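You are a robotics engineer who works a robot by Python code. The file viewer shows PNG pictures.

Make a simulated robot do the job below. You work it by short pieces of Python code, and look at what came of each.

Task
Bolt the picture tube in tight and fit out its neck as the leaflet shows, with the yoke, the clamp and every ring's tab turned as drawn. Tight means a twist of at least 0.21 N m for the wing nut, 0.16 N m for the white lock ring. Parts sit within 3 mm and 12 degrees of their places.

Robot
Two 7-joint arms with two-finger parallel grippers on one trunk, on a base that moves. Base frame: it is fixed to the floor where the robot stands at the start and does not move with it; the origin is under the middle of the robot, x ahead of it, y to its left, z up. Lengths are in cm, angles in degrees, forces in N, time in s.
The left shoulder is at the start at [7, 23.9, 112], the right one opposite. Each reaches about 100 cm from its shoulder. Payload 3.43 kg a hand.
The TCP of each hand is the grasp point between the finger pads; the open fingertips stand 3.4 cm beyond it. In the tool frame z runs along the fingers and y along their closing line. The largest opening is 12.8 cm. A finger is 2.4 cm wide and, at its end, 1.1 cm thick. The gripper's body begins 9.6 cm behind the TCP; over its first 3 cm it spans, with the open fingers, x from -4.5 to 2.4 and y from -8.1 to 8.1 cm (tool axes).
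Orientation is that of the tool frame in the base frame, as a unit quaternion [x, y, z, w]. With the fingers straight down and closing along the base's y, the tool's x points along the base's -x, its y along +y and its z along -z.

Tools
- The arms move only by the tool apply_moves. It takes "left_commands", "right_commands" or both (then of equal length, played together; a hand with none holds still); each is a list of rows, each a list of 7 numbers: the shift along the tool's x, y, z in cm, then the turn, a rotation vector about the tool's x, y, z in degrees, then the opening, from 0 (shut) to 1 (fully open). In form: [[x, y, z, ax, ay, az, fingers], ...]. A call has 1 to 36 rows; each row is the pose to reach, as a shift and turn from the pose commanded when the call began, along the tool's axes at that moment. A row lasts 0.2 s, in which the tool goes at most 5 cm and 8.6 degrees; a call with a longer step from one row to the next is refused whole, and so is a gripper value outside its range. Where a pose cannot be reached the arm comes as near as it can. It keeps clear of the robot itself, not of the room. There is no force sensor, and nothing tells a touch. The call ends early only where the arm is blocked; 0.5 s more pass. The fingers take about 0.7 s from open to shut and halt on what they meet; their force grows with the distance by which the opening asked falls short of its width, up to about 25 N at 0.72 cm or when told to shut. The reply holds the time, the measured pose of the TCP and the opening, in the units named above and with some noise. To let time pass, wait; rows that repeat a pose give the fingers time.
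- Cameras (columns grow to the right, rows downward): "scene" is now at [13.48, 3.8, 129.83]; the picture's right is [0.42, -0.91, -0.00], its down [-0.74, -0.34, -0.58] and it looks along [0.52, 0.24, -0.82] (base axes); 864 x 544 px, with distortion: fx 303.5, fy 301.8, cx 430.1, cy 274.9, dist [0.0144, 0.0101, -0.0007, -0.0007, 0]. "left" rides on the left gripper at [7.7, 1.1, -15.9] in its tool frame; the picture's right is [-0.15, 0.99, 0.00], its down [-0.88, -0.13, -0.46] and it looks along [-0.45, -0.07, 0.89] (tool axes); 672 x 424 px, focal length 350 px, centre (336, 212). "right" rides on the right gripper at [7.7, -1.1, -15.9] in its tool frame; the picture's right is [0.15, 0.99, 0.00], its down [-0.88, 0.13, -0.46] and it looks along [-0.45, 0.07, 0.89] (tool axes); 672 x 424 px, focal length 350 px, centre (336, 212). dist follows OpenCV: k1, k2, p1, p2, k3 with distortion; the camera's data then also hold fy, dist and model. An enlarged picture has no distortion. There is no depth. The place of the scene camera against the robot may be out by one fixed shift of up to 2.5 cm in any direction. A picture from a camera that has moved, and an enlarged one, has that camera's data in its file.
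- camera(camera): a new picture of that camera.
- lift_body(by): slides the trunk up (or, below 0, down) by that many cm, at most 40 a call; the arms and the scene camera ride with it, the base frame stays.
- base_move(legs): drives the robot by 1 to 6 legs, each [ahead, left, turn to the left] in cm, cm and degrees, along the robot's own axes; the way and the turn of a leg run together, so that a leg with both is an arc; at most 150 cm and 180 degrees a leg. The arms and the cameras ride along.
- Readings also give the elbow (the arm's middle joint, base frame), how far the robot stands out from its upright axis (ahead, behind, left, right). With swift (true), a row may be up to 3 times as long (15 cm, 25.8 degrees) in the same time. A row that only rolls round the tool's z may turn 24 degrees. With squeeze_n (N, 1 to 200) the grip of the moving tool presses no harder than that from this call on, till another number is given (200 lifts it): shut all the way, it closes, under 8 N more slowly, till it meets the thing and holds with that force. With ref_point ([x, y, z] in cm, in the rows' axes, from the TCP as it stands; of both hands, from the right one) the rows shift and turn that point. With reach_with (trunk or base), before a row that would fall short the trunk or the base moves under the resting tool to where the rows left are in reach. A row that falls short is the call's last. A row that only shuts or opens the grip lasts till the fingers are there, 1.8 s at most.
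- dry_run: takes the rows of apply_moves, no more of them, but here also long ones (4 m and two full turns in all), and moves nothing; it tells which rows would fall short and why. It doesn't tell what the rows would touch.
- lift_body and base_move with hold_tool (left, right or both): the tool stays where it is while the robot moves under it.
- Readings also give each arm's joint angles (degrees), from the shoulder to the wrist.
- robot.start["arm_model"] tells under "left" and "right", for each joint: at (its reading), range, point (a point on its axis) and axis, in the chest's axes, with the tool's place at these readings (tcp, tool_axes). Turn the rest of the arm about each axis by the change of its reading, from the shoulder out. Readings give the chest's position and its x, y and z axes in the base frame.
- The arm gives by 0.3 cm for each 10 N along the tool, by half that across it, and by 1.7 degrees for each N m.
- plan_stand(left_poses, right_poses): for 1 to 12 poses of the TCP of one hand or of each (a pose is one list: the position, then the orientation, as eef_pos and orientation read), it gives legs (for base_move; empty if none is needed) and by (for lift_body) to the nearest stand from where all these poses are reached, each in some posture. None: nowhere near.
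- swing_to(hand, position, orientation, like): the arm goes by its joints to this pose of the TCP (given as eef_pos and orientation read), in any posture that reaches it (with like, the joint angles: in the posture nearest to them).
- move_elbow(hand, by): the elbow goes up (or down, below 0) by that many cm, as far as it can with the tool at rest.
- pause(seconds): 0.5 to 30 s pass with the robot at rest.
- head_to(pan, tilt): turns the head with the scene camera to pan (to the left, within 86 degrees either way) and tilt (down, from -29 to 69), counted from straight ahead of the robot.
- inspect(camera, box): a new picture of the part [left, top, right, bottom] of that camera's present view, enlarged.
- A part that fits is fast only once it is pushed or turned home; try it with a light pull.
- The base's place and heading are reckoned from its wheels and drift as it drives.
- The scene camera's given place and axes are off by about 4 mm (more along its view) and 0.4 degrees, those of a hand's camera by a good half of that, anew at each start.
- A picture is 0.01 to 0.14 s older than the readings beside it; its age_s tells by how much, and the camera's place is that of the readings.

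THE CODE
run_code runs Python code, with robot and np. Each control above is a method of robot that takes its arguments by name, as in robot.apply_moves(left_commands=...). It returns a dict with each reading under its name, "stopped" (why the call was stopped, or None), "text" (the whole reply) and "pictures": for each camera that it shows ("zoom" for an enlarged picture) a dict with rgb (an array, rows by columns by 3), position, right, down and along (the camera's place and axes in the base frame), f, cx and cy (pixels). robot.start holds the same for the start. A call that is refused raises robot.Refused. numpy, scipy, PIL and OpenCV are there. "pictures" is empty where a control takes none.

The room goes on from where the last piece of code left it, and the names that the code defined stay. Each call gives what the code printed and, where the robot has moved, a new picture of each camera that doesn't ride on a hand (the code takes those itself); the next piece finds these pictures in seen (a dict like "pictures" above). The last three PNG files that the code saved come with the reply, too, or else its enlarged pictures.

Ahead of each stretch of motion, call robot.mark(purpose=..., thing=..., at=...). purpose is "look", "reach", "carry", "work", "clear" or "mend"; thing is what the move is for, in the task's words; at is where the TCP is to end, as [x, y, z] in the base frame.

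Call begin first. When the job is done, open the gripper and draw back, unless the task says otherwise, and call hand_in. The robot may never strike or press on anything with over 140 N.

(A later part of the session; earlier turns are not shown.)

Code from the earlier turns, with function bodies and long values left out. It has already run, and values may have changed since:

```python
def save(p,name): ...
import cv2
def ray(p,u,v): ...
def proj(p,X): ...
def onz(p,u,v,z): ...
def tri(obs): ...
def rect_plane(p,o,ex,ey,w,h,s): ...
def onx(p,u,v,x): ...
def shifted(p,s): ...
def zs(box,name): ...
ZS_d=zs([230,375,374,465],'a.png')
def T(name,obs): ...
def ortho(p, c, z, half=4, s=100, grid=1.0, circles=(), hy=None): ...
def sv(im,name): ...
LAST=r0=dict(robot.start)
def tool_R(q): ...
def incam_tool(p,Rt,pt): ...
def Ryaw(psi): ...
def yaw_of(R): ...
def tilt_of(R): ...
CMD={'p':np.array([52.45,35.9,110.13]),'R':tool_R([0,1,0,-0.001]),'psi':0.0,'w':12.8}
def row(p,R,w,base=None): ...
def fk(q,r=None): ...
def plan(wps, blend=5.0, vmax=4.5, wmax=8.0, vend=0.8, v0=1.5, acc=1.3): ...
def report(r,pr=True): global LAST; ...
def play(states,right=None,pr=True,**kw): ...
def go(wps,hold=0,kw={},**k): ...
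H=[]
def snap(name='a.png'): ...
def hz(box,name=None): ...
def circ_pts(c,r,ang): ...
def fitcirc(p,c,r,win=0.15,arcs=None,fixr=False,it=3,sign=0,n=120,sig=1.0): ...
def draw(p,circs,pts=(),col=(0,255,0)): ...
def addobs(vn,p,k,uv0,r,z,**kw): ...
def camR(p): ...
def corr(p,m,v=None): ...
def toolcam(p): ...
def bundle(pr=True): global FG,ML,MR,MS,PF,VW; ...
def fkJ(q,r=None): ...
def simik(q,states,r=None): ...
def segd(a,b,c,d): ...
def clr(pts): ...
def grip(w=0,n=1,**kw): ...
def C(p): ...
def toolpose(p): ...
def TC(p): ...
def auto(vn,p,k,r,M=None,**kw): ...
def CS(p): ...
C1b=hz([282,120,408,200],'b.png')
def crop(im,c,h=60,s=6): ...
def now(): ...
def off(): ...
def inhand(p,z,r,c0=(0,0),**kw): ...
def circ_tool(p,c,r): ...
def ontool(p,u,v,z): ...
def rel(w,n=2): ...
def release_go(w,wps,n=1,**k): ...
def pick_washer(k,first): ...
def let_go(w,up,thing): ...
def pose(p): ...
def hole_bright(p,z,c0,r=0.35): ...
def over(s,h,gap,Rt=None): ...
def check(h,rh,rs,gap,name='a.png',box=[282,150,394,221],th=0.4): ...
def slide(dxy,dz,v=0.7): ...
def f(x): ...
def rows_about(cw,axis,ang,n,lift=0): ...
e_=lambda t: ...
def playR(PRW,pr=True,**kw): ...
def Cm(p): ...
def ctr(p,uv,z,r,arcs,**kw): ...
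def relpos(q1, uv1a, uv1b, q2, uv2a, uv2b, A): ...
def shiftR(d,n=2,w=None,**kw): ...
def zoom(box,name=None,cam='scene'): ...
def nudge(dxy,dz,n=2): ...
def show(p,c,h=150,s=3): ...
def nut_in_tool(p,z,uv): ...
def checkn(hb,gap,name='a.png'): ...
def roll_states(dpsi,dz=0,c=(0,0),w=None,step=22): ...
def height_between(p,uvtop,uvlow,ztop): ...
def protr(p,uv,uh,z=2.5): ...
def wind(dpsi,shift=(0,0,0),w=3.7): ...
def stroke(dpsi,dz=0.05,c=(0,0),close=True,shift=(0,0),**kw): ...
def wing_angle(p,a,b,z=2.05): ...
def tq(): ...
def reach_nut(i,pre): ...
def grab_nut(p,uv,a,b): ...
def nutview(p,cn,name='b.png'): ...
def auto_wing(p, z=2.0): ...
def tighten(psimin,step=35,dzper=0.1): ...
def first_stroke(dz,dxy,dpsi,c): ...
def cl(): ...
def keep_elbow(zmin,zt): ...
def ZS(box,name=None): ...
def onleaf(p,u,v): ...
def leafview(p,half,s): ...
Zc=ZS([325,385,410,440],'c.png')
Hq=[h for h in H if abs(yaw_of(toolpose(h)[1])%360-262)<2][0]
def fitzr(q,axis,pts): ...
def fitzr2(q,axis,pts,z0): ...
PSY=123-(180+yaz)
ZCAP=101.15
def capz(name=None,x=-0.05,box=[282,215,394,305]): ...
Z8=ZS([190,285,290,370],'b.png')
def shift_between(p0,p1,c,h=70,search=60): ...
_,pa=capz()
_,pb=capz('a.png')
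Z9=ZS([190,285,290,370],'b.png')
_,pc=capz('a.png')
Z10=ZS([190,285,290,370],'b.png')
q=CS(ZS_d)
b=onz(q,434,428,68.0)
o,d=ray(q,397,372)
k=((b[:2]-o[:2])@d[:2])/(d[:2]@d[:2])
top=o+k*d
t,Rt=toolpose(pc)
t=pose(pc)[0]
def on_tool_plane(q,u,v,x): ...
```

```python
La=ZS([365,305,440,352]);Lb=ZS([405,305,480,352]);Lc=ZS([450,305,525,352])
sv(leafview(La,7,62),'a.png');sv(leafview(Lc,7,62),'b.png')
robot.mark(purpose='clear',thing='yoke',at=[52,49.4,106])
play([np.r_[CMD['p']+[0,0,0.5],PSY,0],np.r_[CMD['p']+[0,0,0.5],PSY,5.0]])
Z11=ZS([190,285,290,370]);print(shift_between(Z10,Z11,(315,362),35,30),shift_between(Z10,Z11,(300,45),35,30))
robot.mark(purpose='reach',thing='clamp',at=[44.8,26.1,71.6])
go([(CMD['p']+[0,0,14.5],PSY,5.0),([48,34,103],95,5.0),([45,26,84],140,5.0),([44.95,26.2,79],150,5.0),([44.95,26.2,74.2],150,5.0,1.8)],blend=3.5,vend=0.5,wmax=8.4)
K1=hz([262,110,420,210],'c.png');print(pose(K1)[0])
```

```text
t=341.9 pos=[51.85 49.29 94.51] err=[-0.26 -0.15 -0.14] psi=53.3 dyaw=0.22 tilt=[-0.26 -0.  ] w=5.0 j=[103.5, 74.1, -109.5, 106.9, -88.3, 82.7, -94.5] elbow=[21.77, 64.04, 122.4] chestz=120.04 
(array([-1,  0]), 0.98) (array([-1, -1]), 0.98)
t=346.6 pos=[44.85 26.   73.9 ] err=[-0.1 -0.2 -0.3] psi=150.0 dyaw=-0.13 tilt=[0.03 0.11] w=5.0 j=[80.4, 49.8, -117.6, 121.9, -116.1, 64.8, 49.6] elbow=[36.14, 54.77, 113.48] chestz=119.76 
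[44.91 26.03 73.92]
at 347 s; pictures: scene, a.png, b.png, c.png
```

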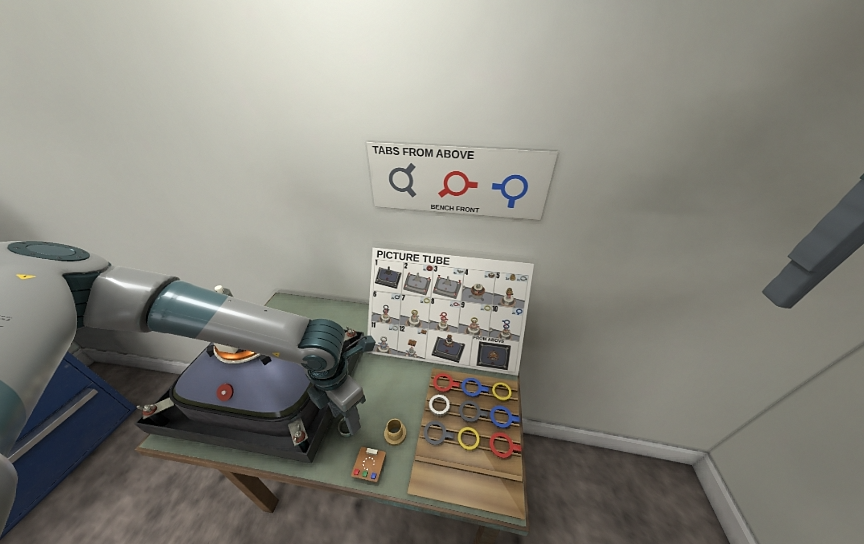

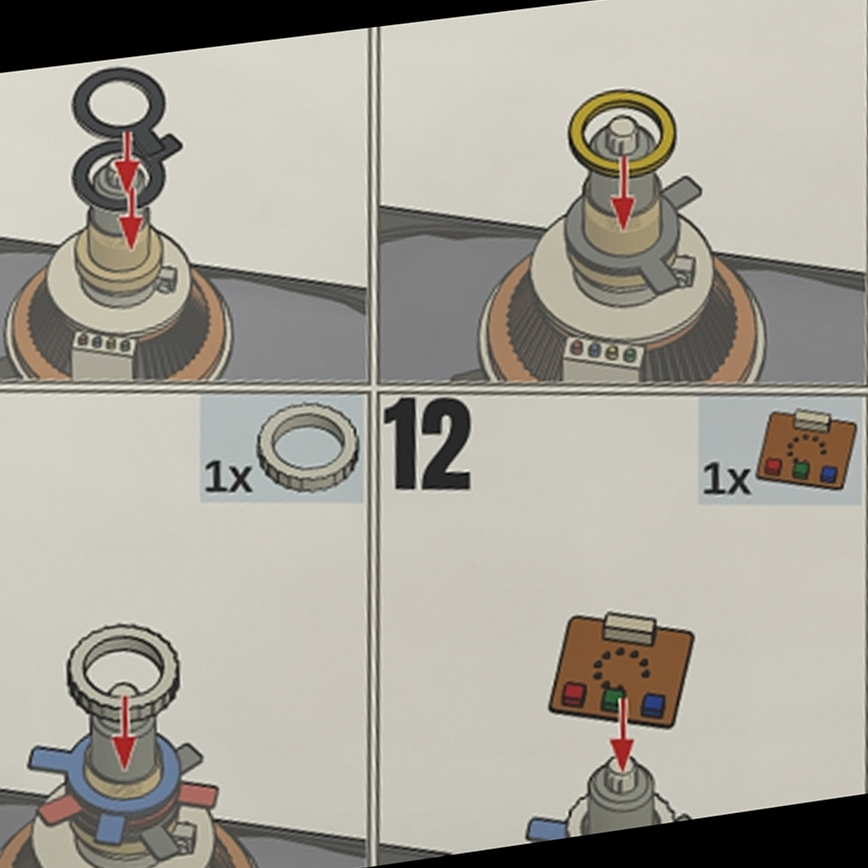

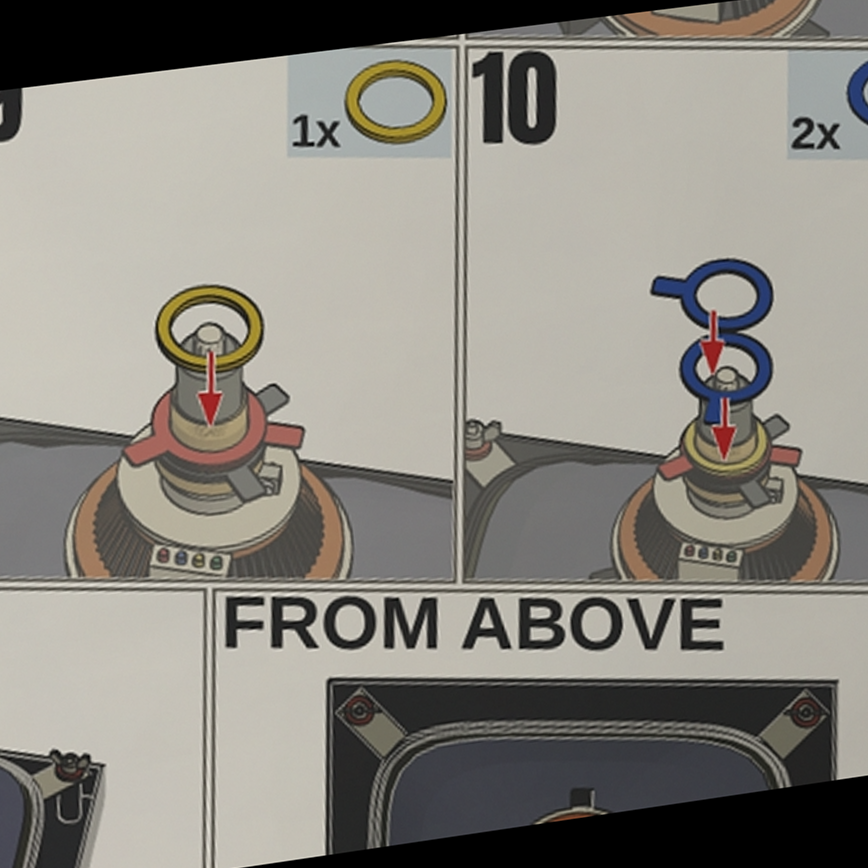

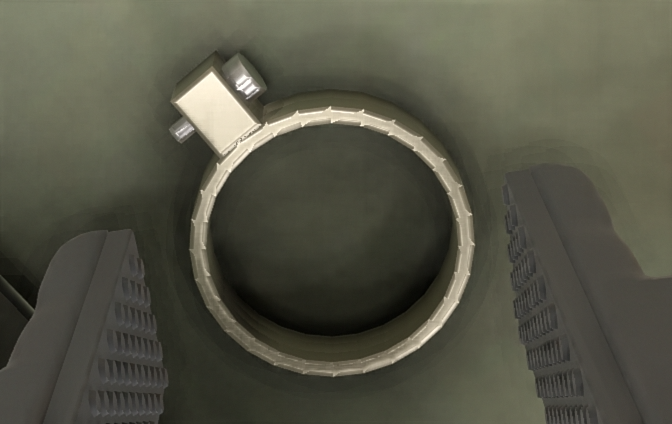

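```python
q=Cm(K1);c,rr,e=fitcirc(q,onz(q,333,245,69.0),1.9,win=0.1,sign=1);print(c,rr,e)
print(tri([(q,*proj(q,c)),(Zc,174,218),(Cm(Hq),417.5,167)]))
a=onz(q,240,140,69);b=onz(q,193,88,69);caz=np.degrees(np.arctan2(*(b-c)[1::-1]));print(caz,np.degrees(np.arctan2(*(a-c)[1::-1])),np.degrees(np.arctan2(*(b-a)[1::-1])))
sv(draw(q,[(c,rr),(c-[0,0,.9],rr),(c,2.13),(c-[0,0,.9],2.13)]),'b.png')
t,Rt=pose(K1)
tg=CMD['p']+np.r_[(c-t)[:2],71.65-t[2]]
st=list(plan([(tg,150,5.0)],vmax=1.3,v0=0.8,vend=0.4));st+=[st[-1],np.r_[st[-1][:4],0]]
play(st,squeeze_n=20)
K2=hz([262,120,420,220],'a.png');t4=pose(K2)[0];zk=t4[2]-69.0
ck_=inhand(K2,zk,1.9,win=0.12,sign=1);print(t4,ck_)
```

```text
[44.8  26.01 69.  ] 1.8929702873519008 0.008565174358038607
(array([44.75, 26.06, 68.97]), [array([-0.3,  4.1]), array([0.8, 3.1]), array([ 0.9, -0.2])])
0.8997715315808152 0.5994623191860453 1.5406646601944762
t=349.1 pos=[44.76 25.57 72.28] err=[-0.09 -0.61  0.35] psi=150.0 dyaw=-0.27 tilt=[ 0.01 -0.83] w=0.0 j=[78.0, 49.4, -117.3, 120.2, -117.4, 62.9, 48.9] elbow=[36.05, 54.48, 112.2] chestz=119.96 
[44.76 25.65 72.32] (array([0.07, 0.04, 3.32]), np.float64(1.9119567011876915), 0.031135850687490918)
at 349 s; pictures: scene, b.png, a.png
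```

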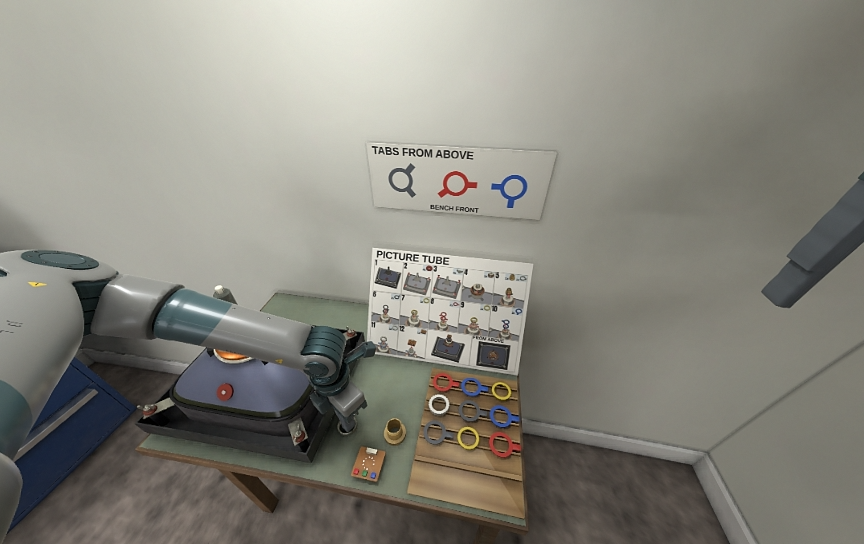

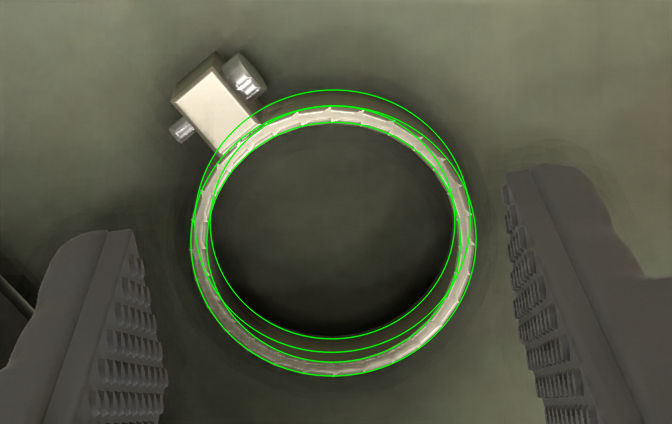

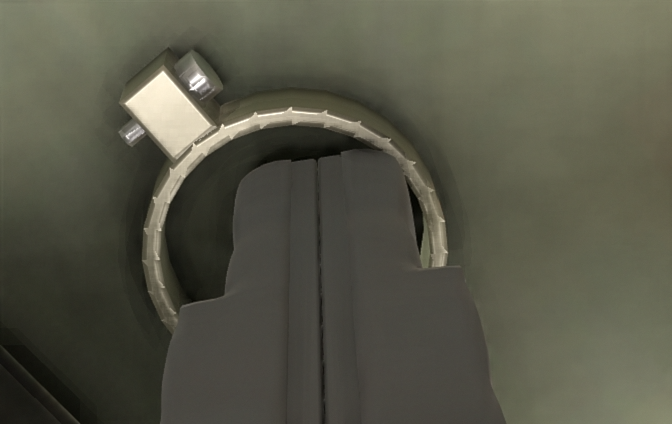

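```python
Zb1=ZS([285,360,385,450],'a.png');snap('b.png')
t,Rt=pose(K2)
box=[[x,y,z] for z in (-9.6,-12.6) for x,y in ((-4.5,-8.1),(2.4,-8.1),(2.4,8.1),(-4.5,8.1))]
im=Zb1['rgb'].copy();W=np.array([t+Rt@b for b in box]);uv=np.round(proj(Zb1,W)).astype(np.int32)
cv2.polylines(im,[uv[:4]],True,(0,255,0),1);sv(im,'c.png');print(W[:4])
```

```text
[[45.01 35.06 81.78]
 [50.95 31.55 81.83]
 [42.73 17.6  82.05]
 [36.78 21.1  82.  ]]
at 349 s; pictures: a.png, b.png, c.png
```

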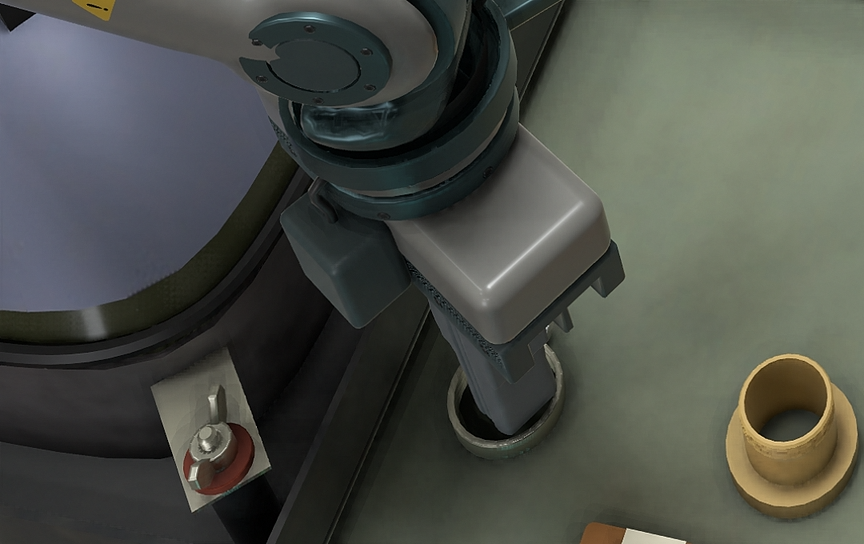

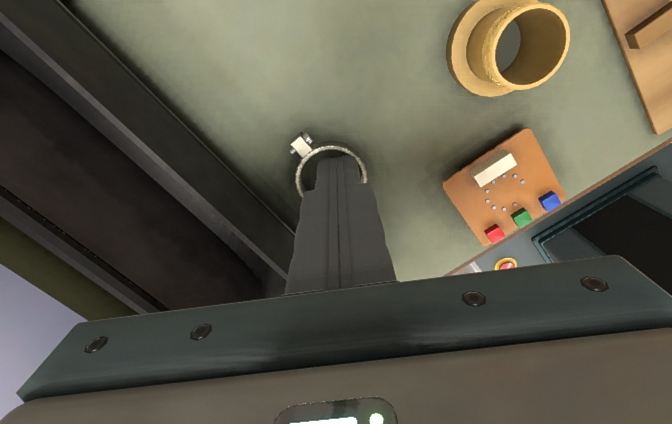

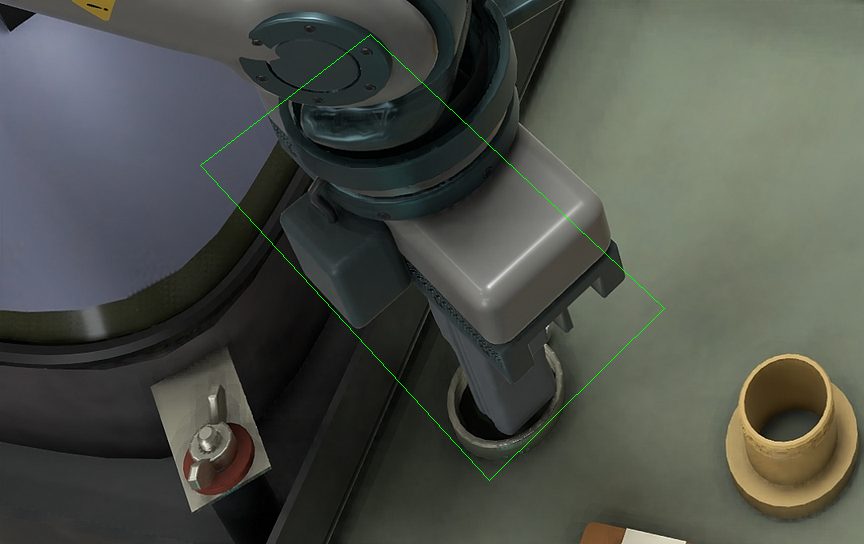

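```python
print(LAST['text'])
q=Cm(K2);c2,rr,e=fitcirc(q,onz(q,294,250,69.0),1.9,win=0.1,sign=1,arcs=[(-70,80)],fixr=True);print('clamp now',c2,e,'before',c)
p=H[-1];q=Cm(p)
for uv in [(20,0),(150,118),(285,240)]: print('wall foot',onz(q,*uv,68.0))
for uv in [(0,12),(140,148),(275,283)]: print('wall top',onz(q,*uv,72.1))
for uv in [(0,178),(100,262),(165,310)]: print('band',[onz(q,*uv,z) for z in (76,78)])
print(np.array(st))
pts=fkJ(LAST['left_joint angles'])[3];print(pts)
```

```text
clock: 349.1
left_eef_pos: [44.76, 25.57, 72.28]
left_orientation: [0.965, -0.261, 0.002, 0.007]
left_width: 0.0
left_joint angles: [78.0, 49.4, -117.3, 120.2, -117.4, 62.9, 48.9]
left_elbow: [36.05, 54.48, 112.2]
right_eef_pos: [44.27, -35.74, 121.07]
right_orientation: [0.001, 1.0, 0.0, -0.002]
right_width: 12.83
right_joint angles: [122.7, 63.4, -88.3, 117.3, -61.6, 109.9, -120.8]
right_elbow: [25.72, -60.77, 132.03]
left joints allow a turn about the tool's z of: [230.0, -130.0]
trunk travel left (down, up): [-68.0, 26.0]
robot x, y, heading: [0.01, -0.01, 0.1]
stands out: [53.1, 29.9, 62.5, 68.3]
chest position: [0.28, -0.17, 119.96]
chest axes: [[1.0, -0.0002, -0.0021], [0.0002, 1.0, 0.0012], [0.0021, -0.0012, 1.0]]
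head pan, tilt: [10.0, 38.0]
clamp now [44.86 26.12 69.  ] 0.007140751992289918 before [44.8  26.01 69.  ]
wall foot [61.73 32.08 68.  ]
wall foot [54.11 31.88 68.  ]
wall foot [43.23 31.57 68.  ]
wall top [59.85 30.92 72.1 ]
wall top [52.9  31.27 72.1 ]
wall top [43.01 31.95 72.1 ]
band [array([55.02, 33.81, 76.  ]), array([54.36, 31.8 , 78.  ])]
band [array([50.47, 34.27, 76.  ]), array([50.54, 32.19, 78.  ])]
band [array([47.03, 34.32, 76.  ]), array([47.66, 32.23, 78.  ])]
[[ 44.91  26.19  73.4  150.     5.  ]
 [ 44.87  26.19  72.51 150.     5.  ]
 [ 44.85  26.18  71.93 150.     5.  ]
 [ 44.85  26.18  71.93 150.     5.  ]
 [ 44.85  26.18  71.93 150.     0.  ]]
[[  6.84  16.07 120.05]
 [  6.84  23.68 120.06]
 [ 15.03  33.43 118.35]
 [ 35.98  54.32 112.46]
 [ 40.52  46.03 106.35]
 [ 44.37  25.87  96.23]
 [ 44.4   25.79  90.73]]
at 349 s; pictures: none, as the robot has not moved
```

```python
robot.mark(purpose='mend',thing='clamp, missed at the first grip',at=list(CMD['p']+[0,0,1.6]))
p0=CMD['p'].copy()
play([np.r_[p0+[0,0,.8],150,0],np.r_[p0+[0,0,1.5],150,0],np.r_[p0+[0,0,1.5],150,0],np.r_[p0+[0,0,1.5],150,5.2]])
K3=hz([262,110,420,210],'a.png');q=Cm(K3);t,Rt=pose(K3);print(t)
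c,rr,e=fitcirc(q,[44.83,26.06,69.0],1.9,win=0.2,sign=1);print(c,rr,e,Rt.T@(c-t))
```

```text
t=350.3 pos=[44.68 26.1  73.33] err=[-0.17 -0.08 -0.1 ] psi=150.0 dyaw=-0.02 tilt=[-0.11  0.03] w=5.2 j=[79.9, 49.6, -118.2, 121.4, -116.6, 64.0, 49.6] elbow=[36.35, 54.68, 113.26] chestz=119.94 
[44.72 26.07 73.36]
[44.85 26.22 69.  ] 1.90653483996122 0.009489139909692357 [ 0.04 -0.2   4.36]
at 350 s; pictures: scene, a.png
```

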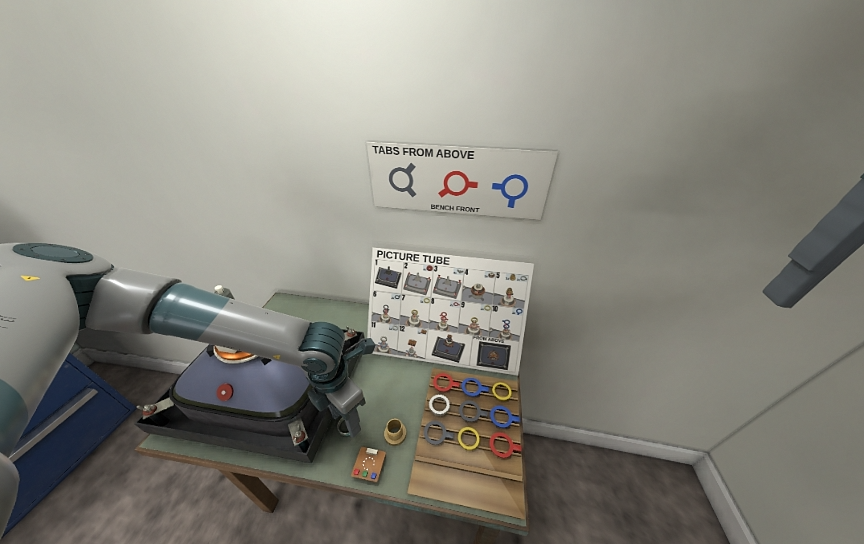

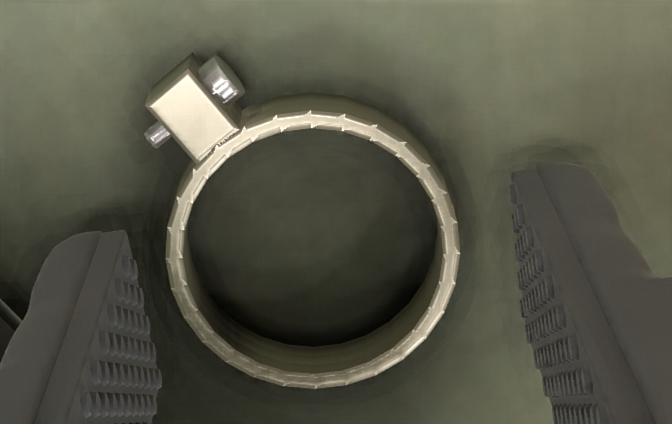

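```python
robot.mark(purpose='reach',thing='clamp',at=[44.85,26.2,71.6])
tg=CMD['p']+np.r_[(c-t)[:2]*0.85,71.6-t[2]]
go([(tg,150,5.2)],vmax=0.8,v0=0.6,vend=0.3)
K4=hz([262,110,420,210],'a.png');t,Rt=pose(K4);print(t,inhand(K4,t[2]-69,1.9,win=0.2,sign=1));Zb2=ZS([315,395,380,450],'b.png')
```

```text
t=351.5 pos=[44.73 26.22 72.4 ] err=[-0.23 -0.09  0.72] psi=150.0 dyaw=0.09 tilt=[0.5  1.41] w=5.19 j=[78.8, 48.6, -118.2, 120.3, -118.1, 64.8, 50.6] elbow=[36.66, 53.97, 112.77] chestz=119.95 
[44.73 26.17 72.47] (array([0.05, 0.02, 3.47]), np.float64(1.8977576367549323), 0.007349227150593163)
at 351 s; pictures: scene, a.png, b.png
```

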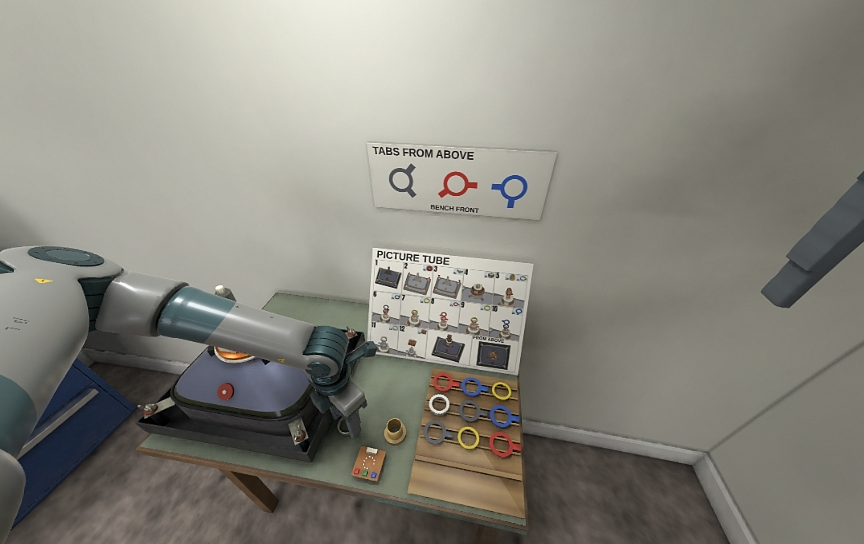

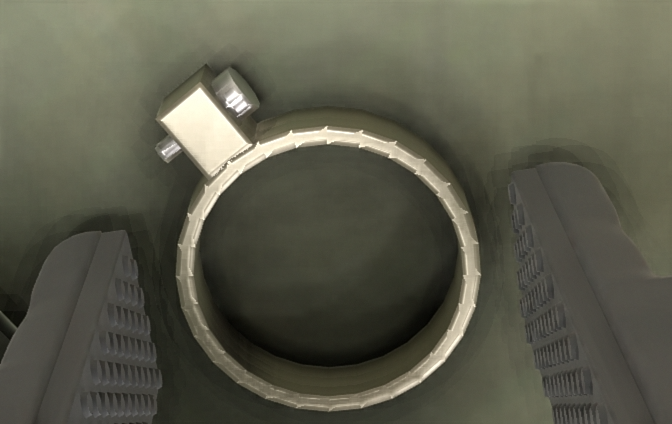

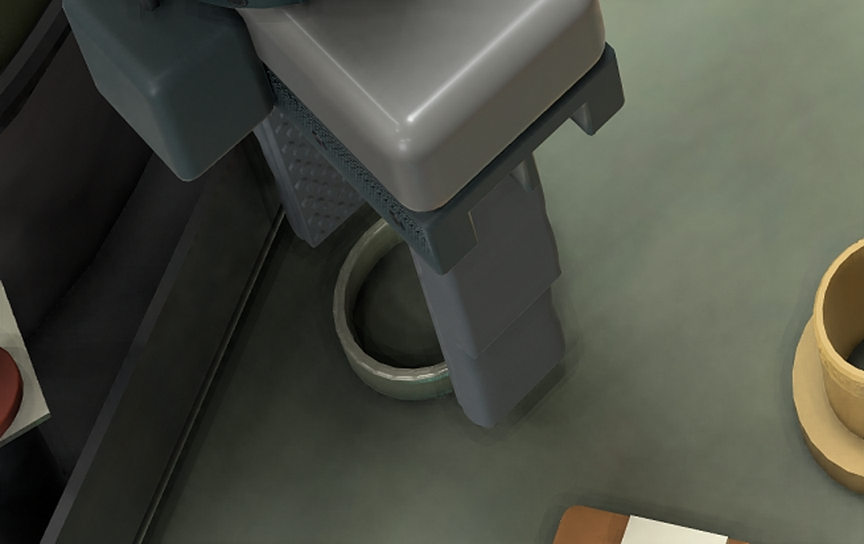

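```python
robot.mark(purpose='mend',thing='clamp, grip along the frame wall',at=[45.4,26.2,73.6])
go([(CMD['p']+[0,0,2.0],150,5.2),(CMD['p']+[0.55,-0.05,2.0],90,6.4)],blend=0.5,wmax=8.4,v0=1.0)
K5=hz([262,110,420,210],'a.png');q=Cm(K5);t,Rt=pose(K5);print(t)
c,rr,e=fitcirc(q,[44.85,26.2,69.0],1.9,win=0.2,sign=1);print(c,rr,e,Rt.T@(c-t))
p=snap('b.png')
print('wall top',tri([(CS(ZS_d),397,372),(Cm(H[2]),361,100)]) if len(H)>2 else '')
```

```text
t=354.2 pos=[45.39 26.19 73.57] err=[-0.12 -0.07 -0.11] psi=90.0 dyaw=0.00 tilt=[0.16 0.16] w=6.25 j=[84.8, 47.8, -124.0, 120.7, -115.2, 60.3, -9.2] elbow=[37.7, 53.96, 115.12] chestz=119.65 
[45.44 26.15 73.62]
[44.85 26.24 69.  ] 1.915908911014361 0.01281679861793339 [-0.08  0.58  4.62]
wall top (array([35.99, 29.78, 74.08]), [array([ 7.5, -2.8]), array([2. , 2.1])])
at 354 s; pictures: scene, a.png, b.png
```

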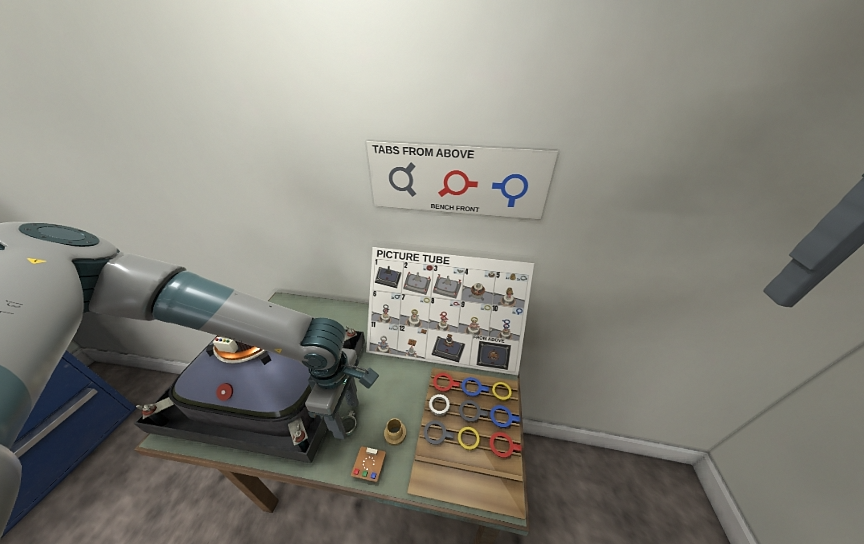

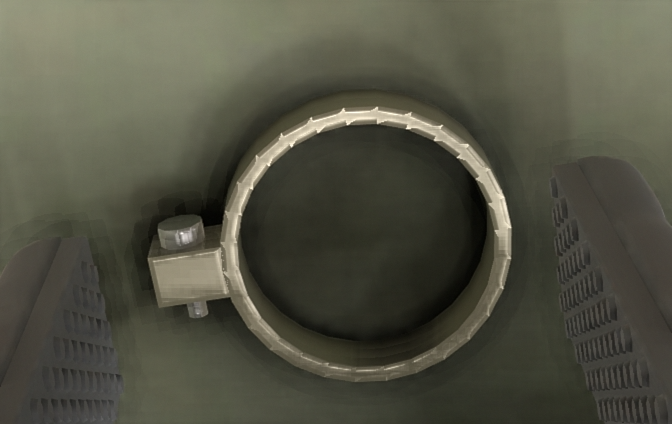

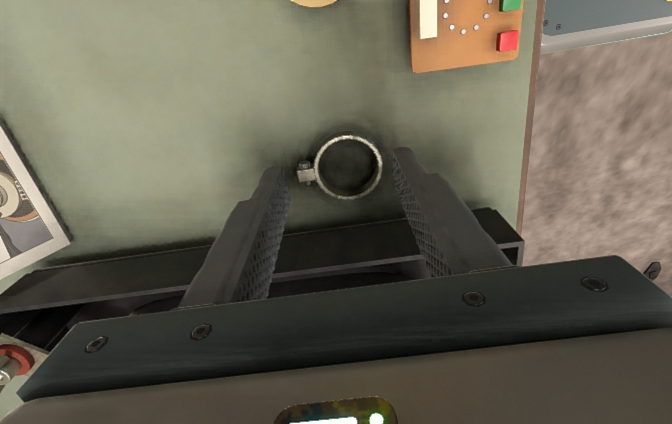

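```python
robot.mark(purpose='reach',thing='clamp',at=[45.42,26.24,71.7])
tg=CMD['p']+np.r_[0,0.06,71.7-t[2]]
st=list(plan([(tg,90,6.3)],vmax=0.9,v0=0.7,vend=0.3));st+=[st[-1],np.r_[st[-1][:4],0]]
play(st,squeeze_n=18)
K6=hz([262,120,420,220],'a.png');t4=pose(K6)[0];zk=t4[2]-69.0
ck_=inhand(K6,zk,1.9,c0=(0,.57),win=0.12,sign=1);print(t4,ck_)
```

```text
t=355.8 pos=[45.33 26.2  71.54] err=[-0.18 -0.12 -0.21] psi=90.0 dyaw=0.00 tilt=[0.08 0.08] w=5.27 j=[82.5, 47.0, -124.0, 118.7, -116.6, 59.2, -9.1] elbow=[37.66, 53.59, 113.71] chestz=119.65 
[45.4  26.1  71.61] (array([-0.1 ,  0.53,  2.61]), np.float64(1.8927288645992542), 0.007031815632639105)
at 356 s; pictures: scene, a.png
```

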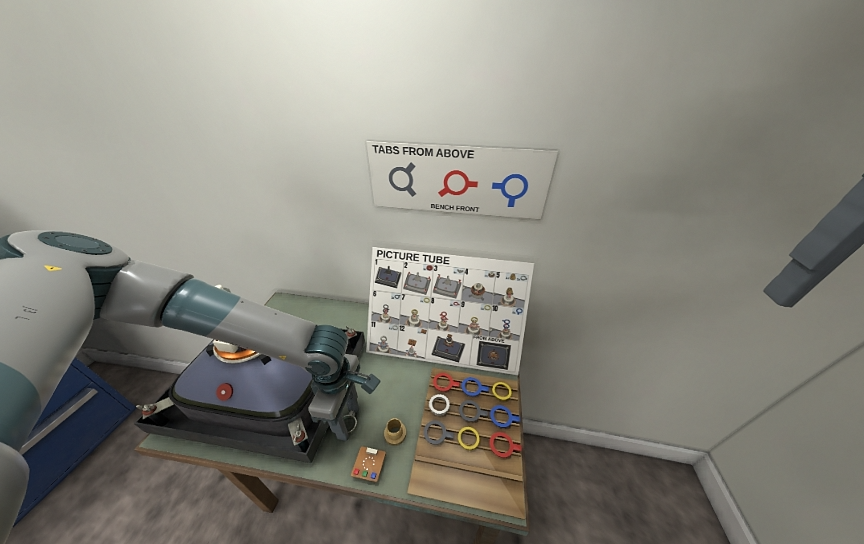

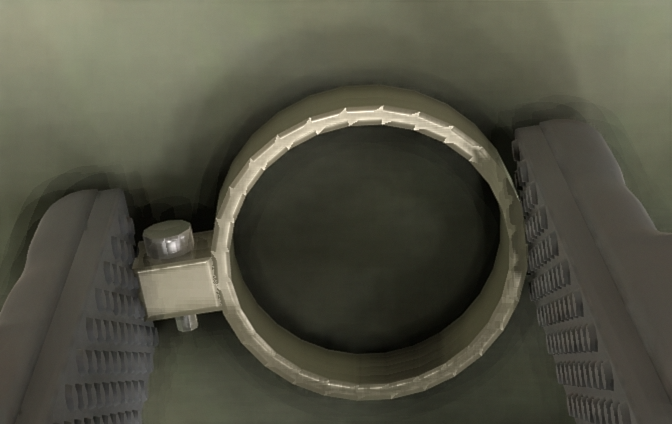

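```python
AX=np.array([52.14,49.48,0])
hk=np.array([-0.1,0.53,0])
tg=AX-Ryaw(0)@hk
robot.mark(purpose='carry',thing='clamp onto the yoke collar',at=[52,48.9,94.5])
go([(CMD['p']+[0,0,14],90,0),([47,33,103],50,0),([tg[0]-1,tg[1]-4,107.5],10,0),([tg[0],tg[1],107],0,0),([tg[0],tg[1],103.8],0,0,1.5)],blend=5,wmax=8.4,vend=0.5)
K7=hz([262,120,420,220],'a.png');t,Rt=pose(K7);print(t,inhand(K7,zk,1.9,c0=(-.1,.53),win=0.08,sign=1))
z=t[2]-ZCAP;print(inhand(K7,z,0.6,c0=(-.1,.53),win=0.25),inhand(K7,z+1.46,1.46,c0=(-.1,.53),win=0.25,arcs=[(90,270)],fixr=True))
```

```text
t=360.1 pos=[ 51.84  49.07 103.6 ] err=[-0.2   0.12 -0.2 ] psi=0.0 dyaw=0.00 tilt=[ 0.23 -0.23] w=5.27 j=[115.9, 73.4, -110.4, 106.5, -81.9, 91.8, -148.2] elbow=[21.05, 64.06, 125.73] chestz=119.96 
[ 51.95  49.01 103.66] (array([-0.09,  0.55,  2.61]), np.float64(1.9281310433260894), 0.014655327216839376)
(array([-0.03,  0.38,  2.51]), np.float64(0.6660307583540892), 0.019701404040140313) (array([0.13, 0.37, 3.97]), 1.46, 0.029888612169021722)
at 360 s; pictures: scene, a.png
```

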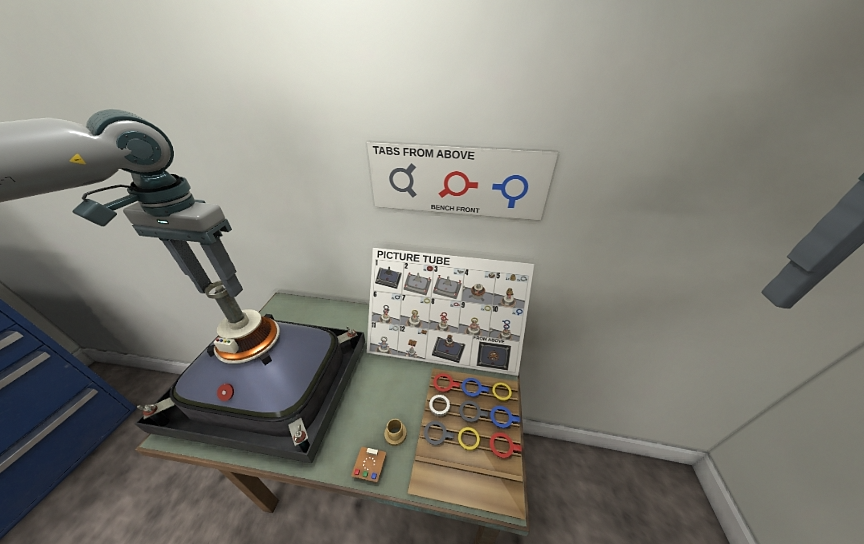

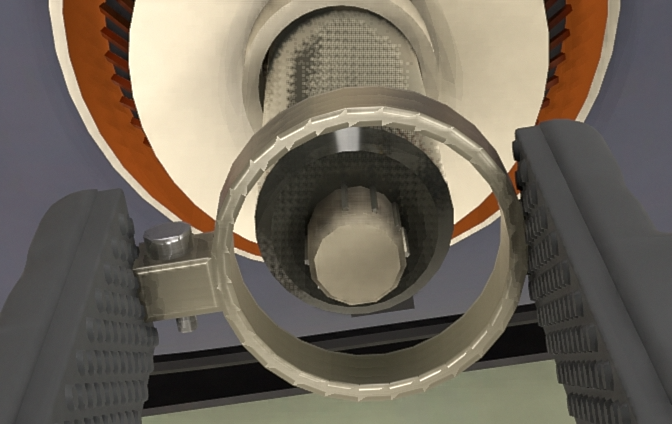

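```python
p1=CMD['p']+CMD['R']@[0.09,-0.15,0]
go([(p1+[0,0,-0.4],0,0,0.6),(p1+[0,0,96.3-t[2]],0,0,1.6)],blend=0.1,v0=0.6,vend=0.35)
K8=hz([262,120,420,220],'a.png');t,Rt=pose(K8);print(t);K8b=hz([262,150,420,310],'c.png')
Z12=ZS([200,290,270,350],'b.png')
```

```text
t=361.7 pos=[51.76 48.73 96.13] err=[-0.19 -0.07 -0.31] psi=0.0 dyaw=0.00 tilt=[ 0.11 -0.23] w=5.27 j=[109.2, 73.7, -113.8, 108.0, -86.6, 82.8, -147.2] elbow=[21.44, 64.15, 123.75] chestz=120.04 
[51.79 48.71 96.29]
at 362 s; pictures: scene, a.png, c.png, b.png
```

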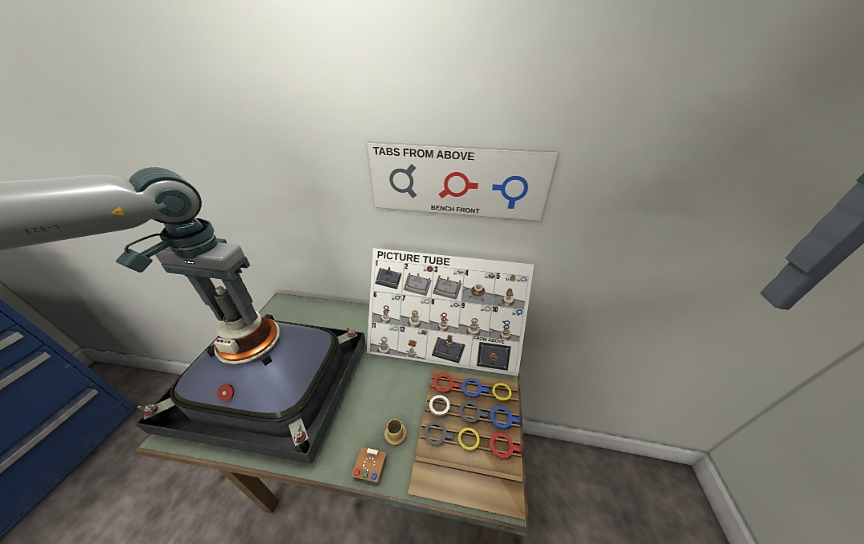

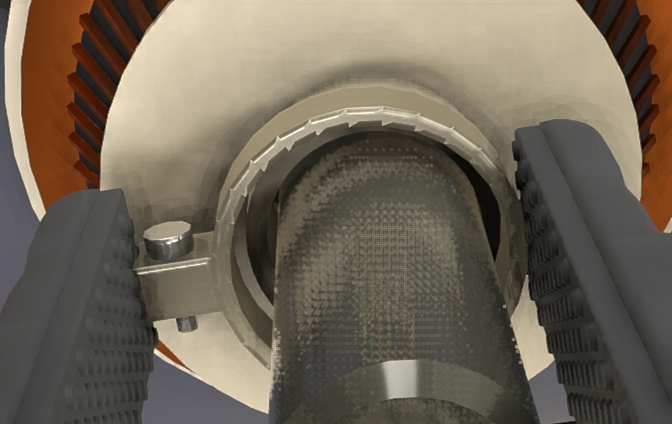

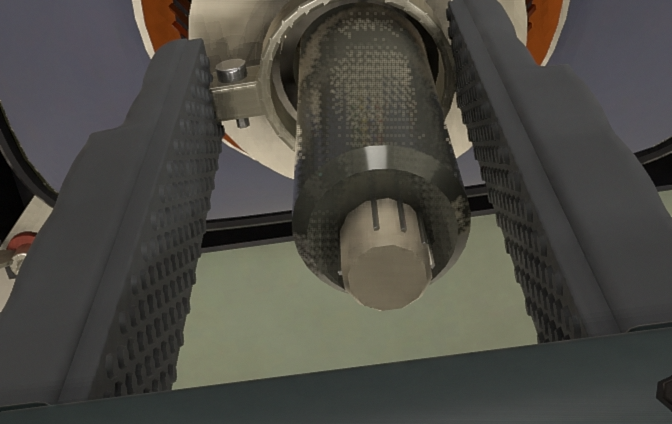

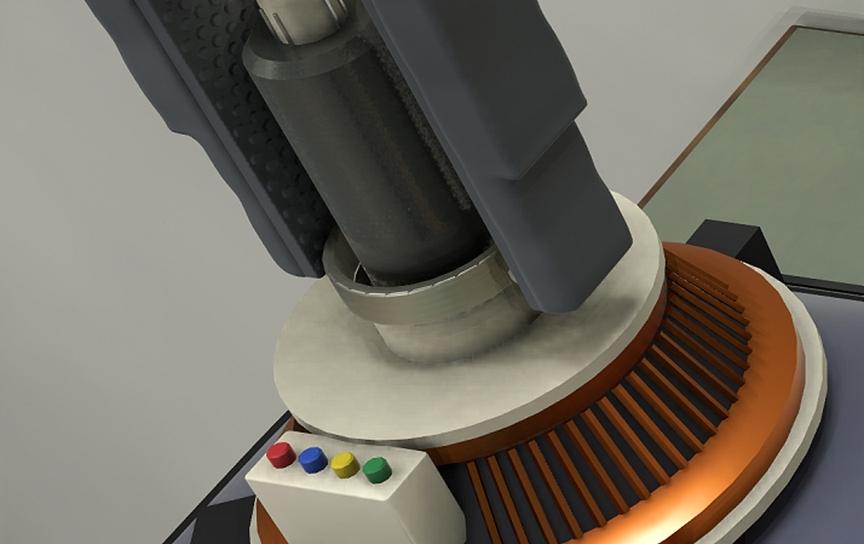

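```python
K9=hz([262,95,440,210]);zd=t[2]-90.93
d=inhand(K9,zd,4.09,c0=(-.1,.55),win=0.3,arcs=[(-80,80)]);print(d)
d=inhand(K9,zd,4.088,c0=d[0][:2],win=0.1,arcs=[(-80,80)],fixr=True);print(d)
hk_=inhand(K8,zk,2.13,c0=(-.1,.53),win=0.06,arcs=[(-70,70)],fixr=True);print(hk_)
cp=inhand(K8b,t[2]-ZCAP,0.6,c0=ontool(K8b,388,277,t[2]-ZCAP)[:2],win=0.08);print(cp)
sv(draw(TC(K9),[(d[0],4.088),(d[0]-[0,0,1.5],1.85),(d[0],1.85),(np.array([-.1,.53,zk]),2.13),(np.array([-.1,.53,zk+.92]),1.9)]),'a.png')
```

```text
(array([-0.21,  0.65,  5.36]), np.float64(4.1187358783872545), 0.004854985331789852)
(array([-0.16,  0.66,  5.36]), 4.088, 0.016698391321420036)
(array([-0.16,  0.55,  2.61]), 2.13, 0.008473474698301953)
(array([-0.11,  0.67, -4.86]), np.float64(0.5686481519810633), 0.0061438935222559166)
at 362 s; pictures: a.png
```

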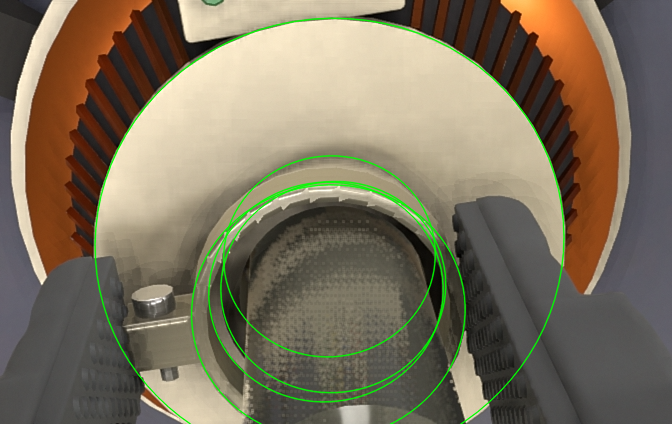

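```python
def disc(name=None,c0=(-.1,.55),zdisc=90.95):
    p=hz([262,95,440,210],name);zd=pose(p)[0][2]-zdisc
    c,rr,e=inhand(p,zd,4.09,c0=c0,win=0.25,arcs=[(-80,80)]);c,rr,e=inhand(p,zd,rr,c0=c[:2],win=0.06,arcs=[(-80,80)])
    o=TC(p)['position'];c2=o+(c-o)*4.087/rr;print('  disc by pose',c,round(rr,3),'by size',c2);return c,c2,p
nudge([-0.04,0.1],0.1,1)
c,c2,K9=disc('a.png')
```

```text
t=362.0 pos=[51.75 48.73 96.13] err=[-0.24 -0.17 -0.21] psi=0.0 dyaw=0.00 tilt=[ 0.23 -0.23] w=5.27 j=[109.2, 73.7, -113.8, 108.0, -86.7, 82.8, -147.2] elbow=[21.44, 64.15, 123.75] chestz=120.04 
  disc by pose [-0.2   0.65  5.34] 4.115 by size [-0.14  0.65  5.2 ]
at 362 s; pictures: scene, a.png
```

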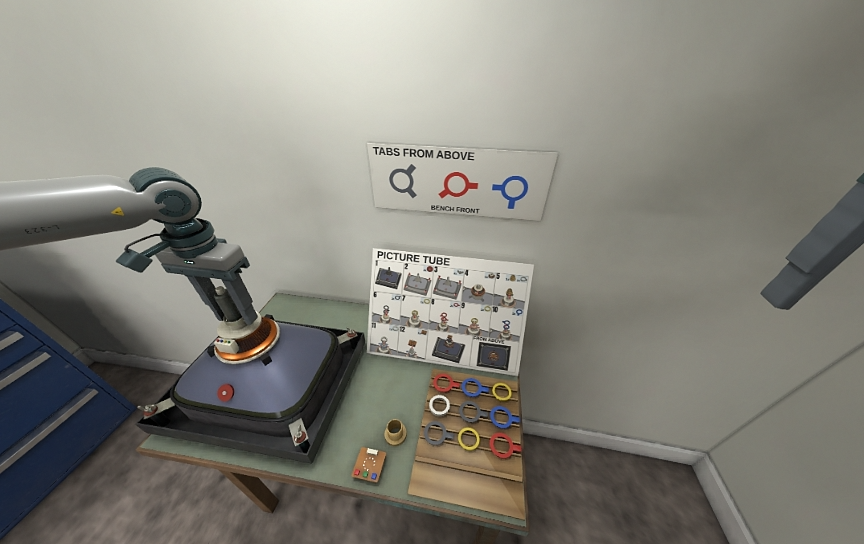

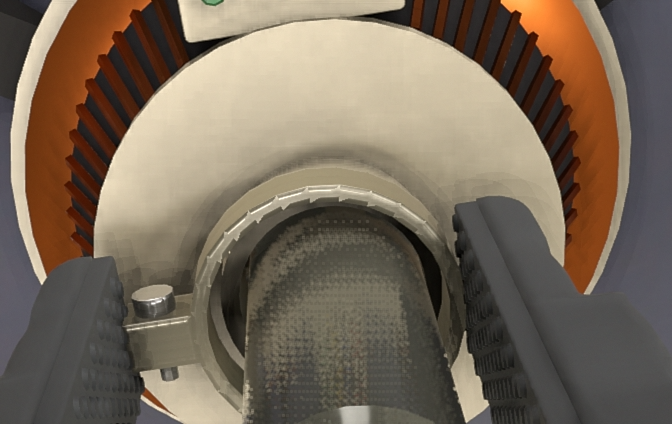

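```python
c,c2,K9=disc('a.png');print(toolpose(K9)[0])
```

```text
disc by pose [-0.2   0.65  5.34] 4.114 by size [-0.14  0.65  5.2 ]
[51.8  48.7  96.46]
at 362 s; pictures: a.png
```

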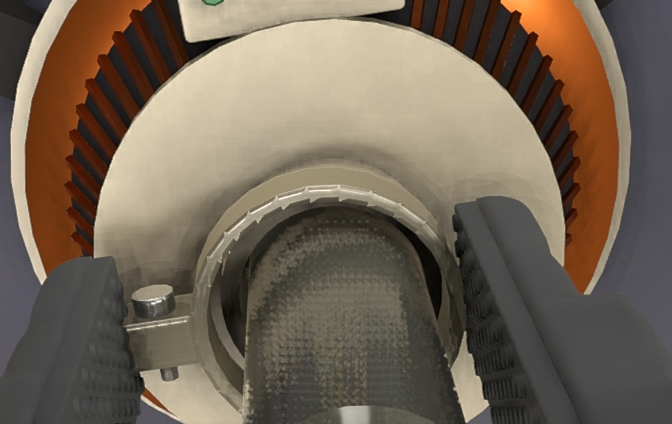

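```python
report(robot.pause(seconds=0.5))
c,c2,K9=disc('a.png');print(toolpose(K9)[0])
```

```text
t=362.5 pos=[51.76 48.76 96.11] err=[-0.23 -0.14 -0.23] psi=0.0 dyaw=0.00 tilt=[ 0.23 -0.23] w=5.27 j=[109.2, 73.7, -113.8, 107.9, -86.7, 82.8, -147.2] elbow=[21.44, 64.15, 123.75] chestz=120.04 
  disc by pose [-0.19  0.62  5.32] 4.119 by size [-0.13  0.62  5.16]
[51.81 48.73 96.44]
at 363 s; pictures: scene, a.png
```

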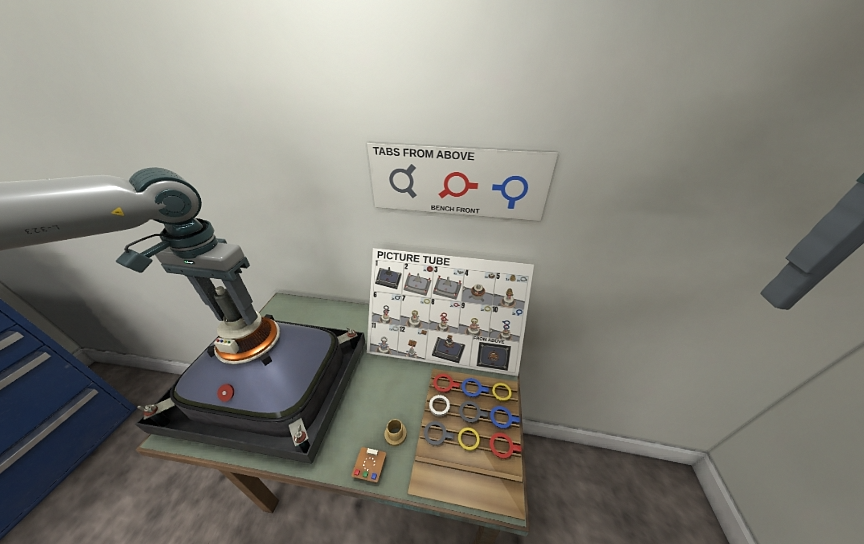

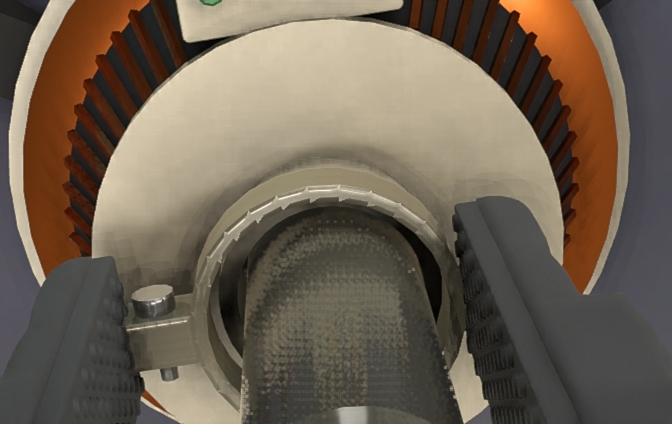

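```python
nudge([0,0.03],0.55,3)
c,c2,K9=disc('a.png');Z13=ZS([200,290,270,350],'b.png')
K10=hz([262,120,420,220]);print(inhand(K10,zk,1.9,c0=(-.1,.53),win=0.08,sign=1,arcs=[(-80,80)]))
```

```text
t=363.5 pos=[51.86 48.68 95.75] err=[-0.13 -0.25 -0.04] psi=0.0 dyaw=0.00 tilt=[ 0.11 -0.23] w=5.27 j=[108.6, 73.7, -113.9, 107.9, -87.0, 82.2, -147.2] elbow=[21.62, 64.39, 123.73] chestz=120.04 
  disc by pose [-0.19  0.59  4.79] 4.119 by size [-0.13  0.59  4.63]
(array([-0.01,  0.52,  2.61]), np.float64(1.8500431328821052), 0.01286269259298789)
at 363 s; pictures: scene, a.png, b.png
```

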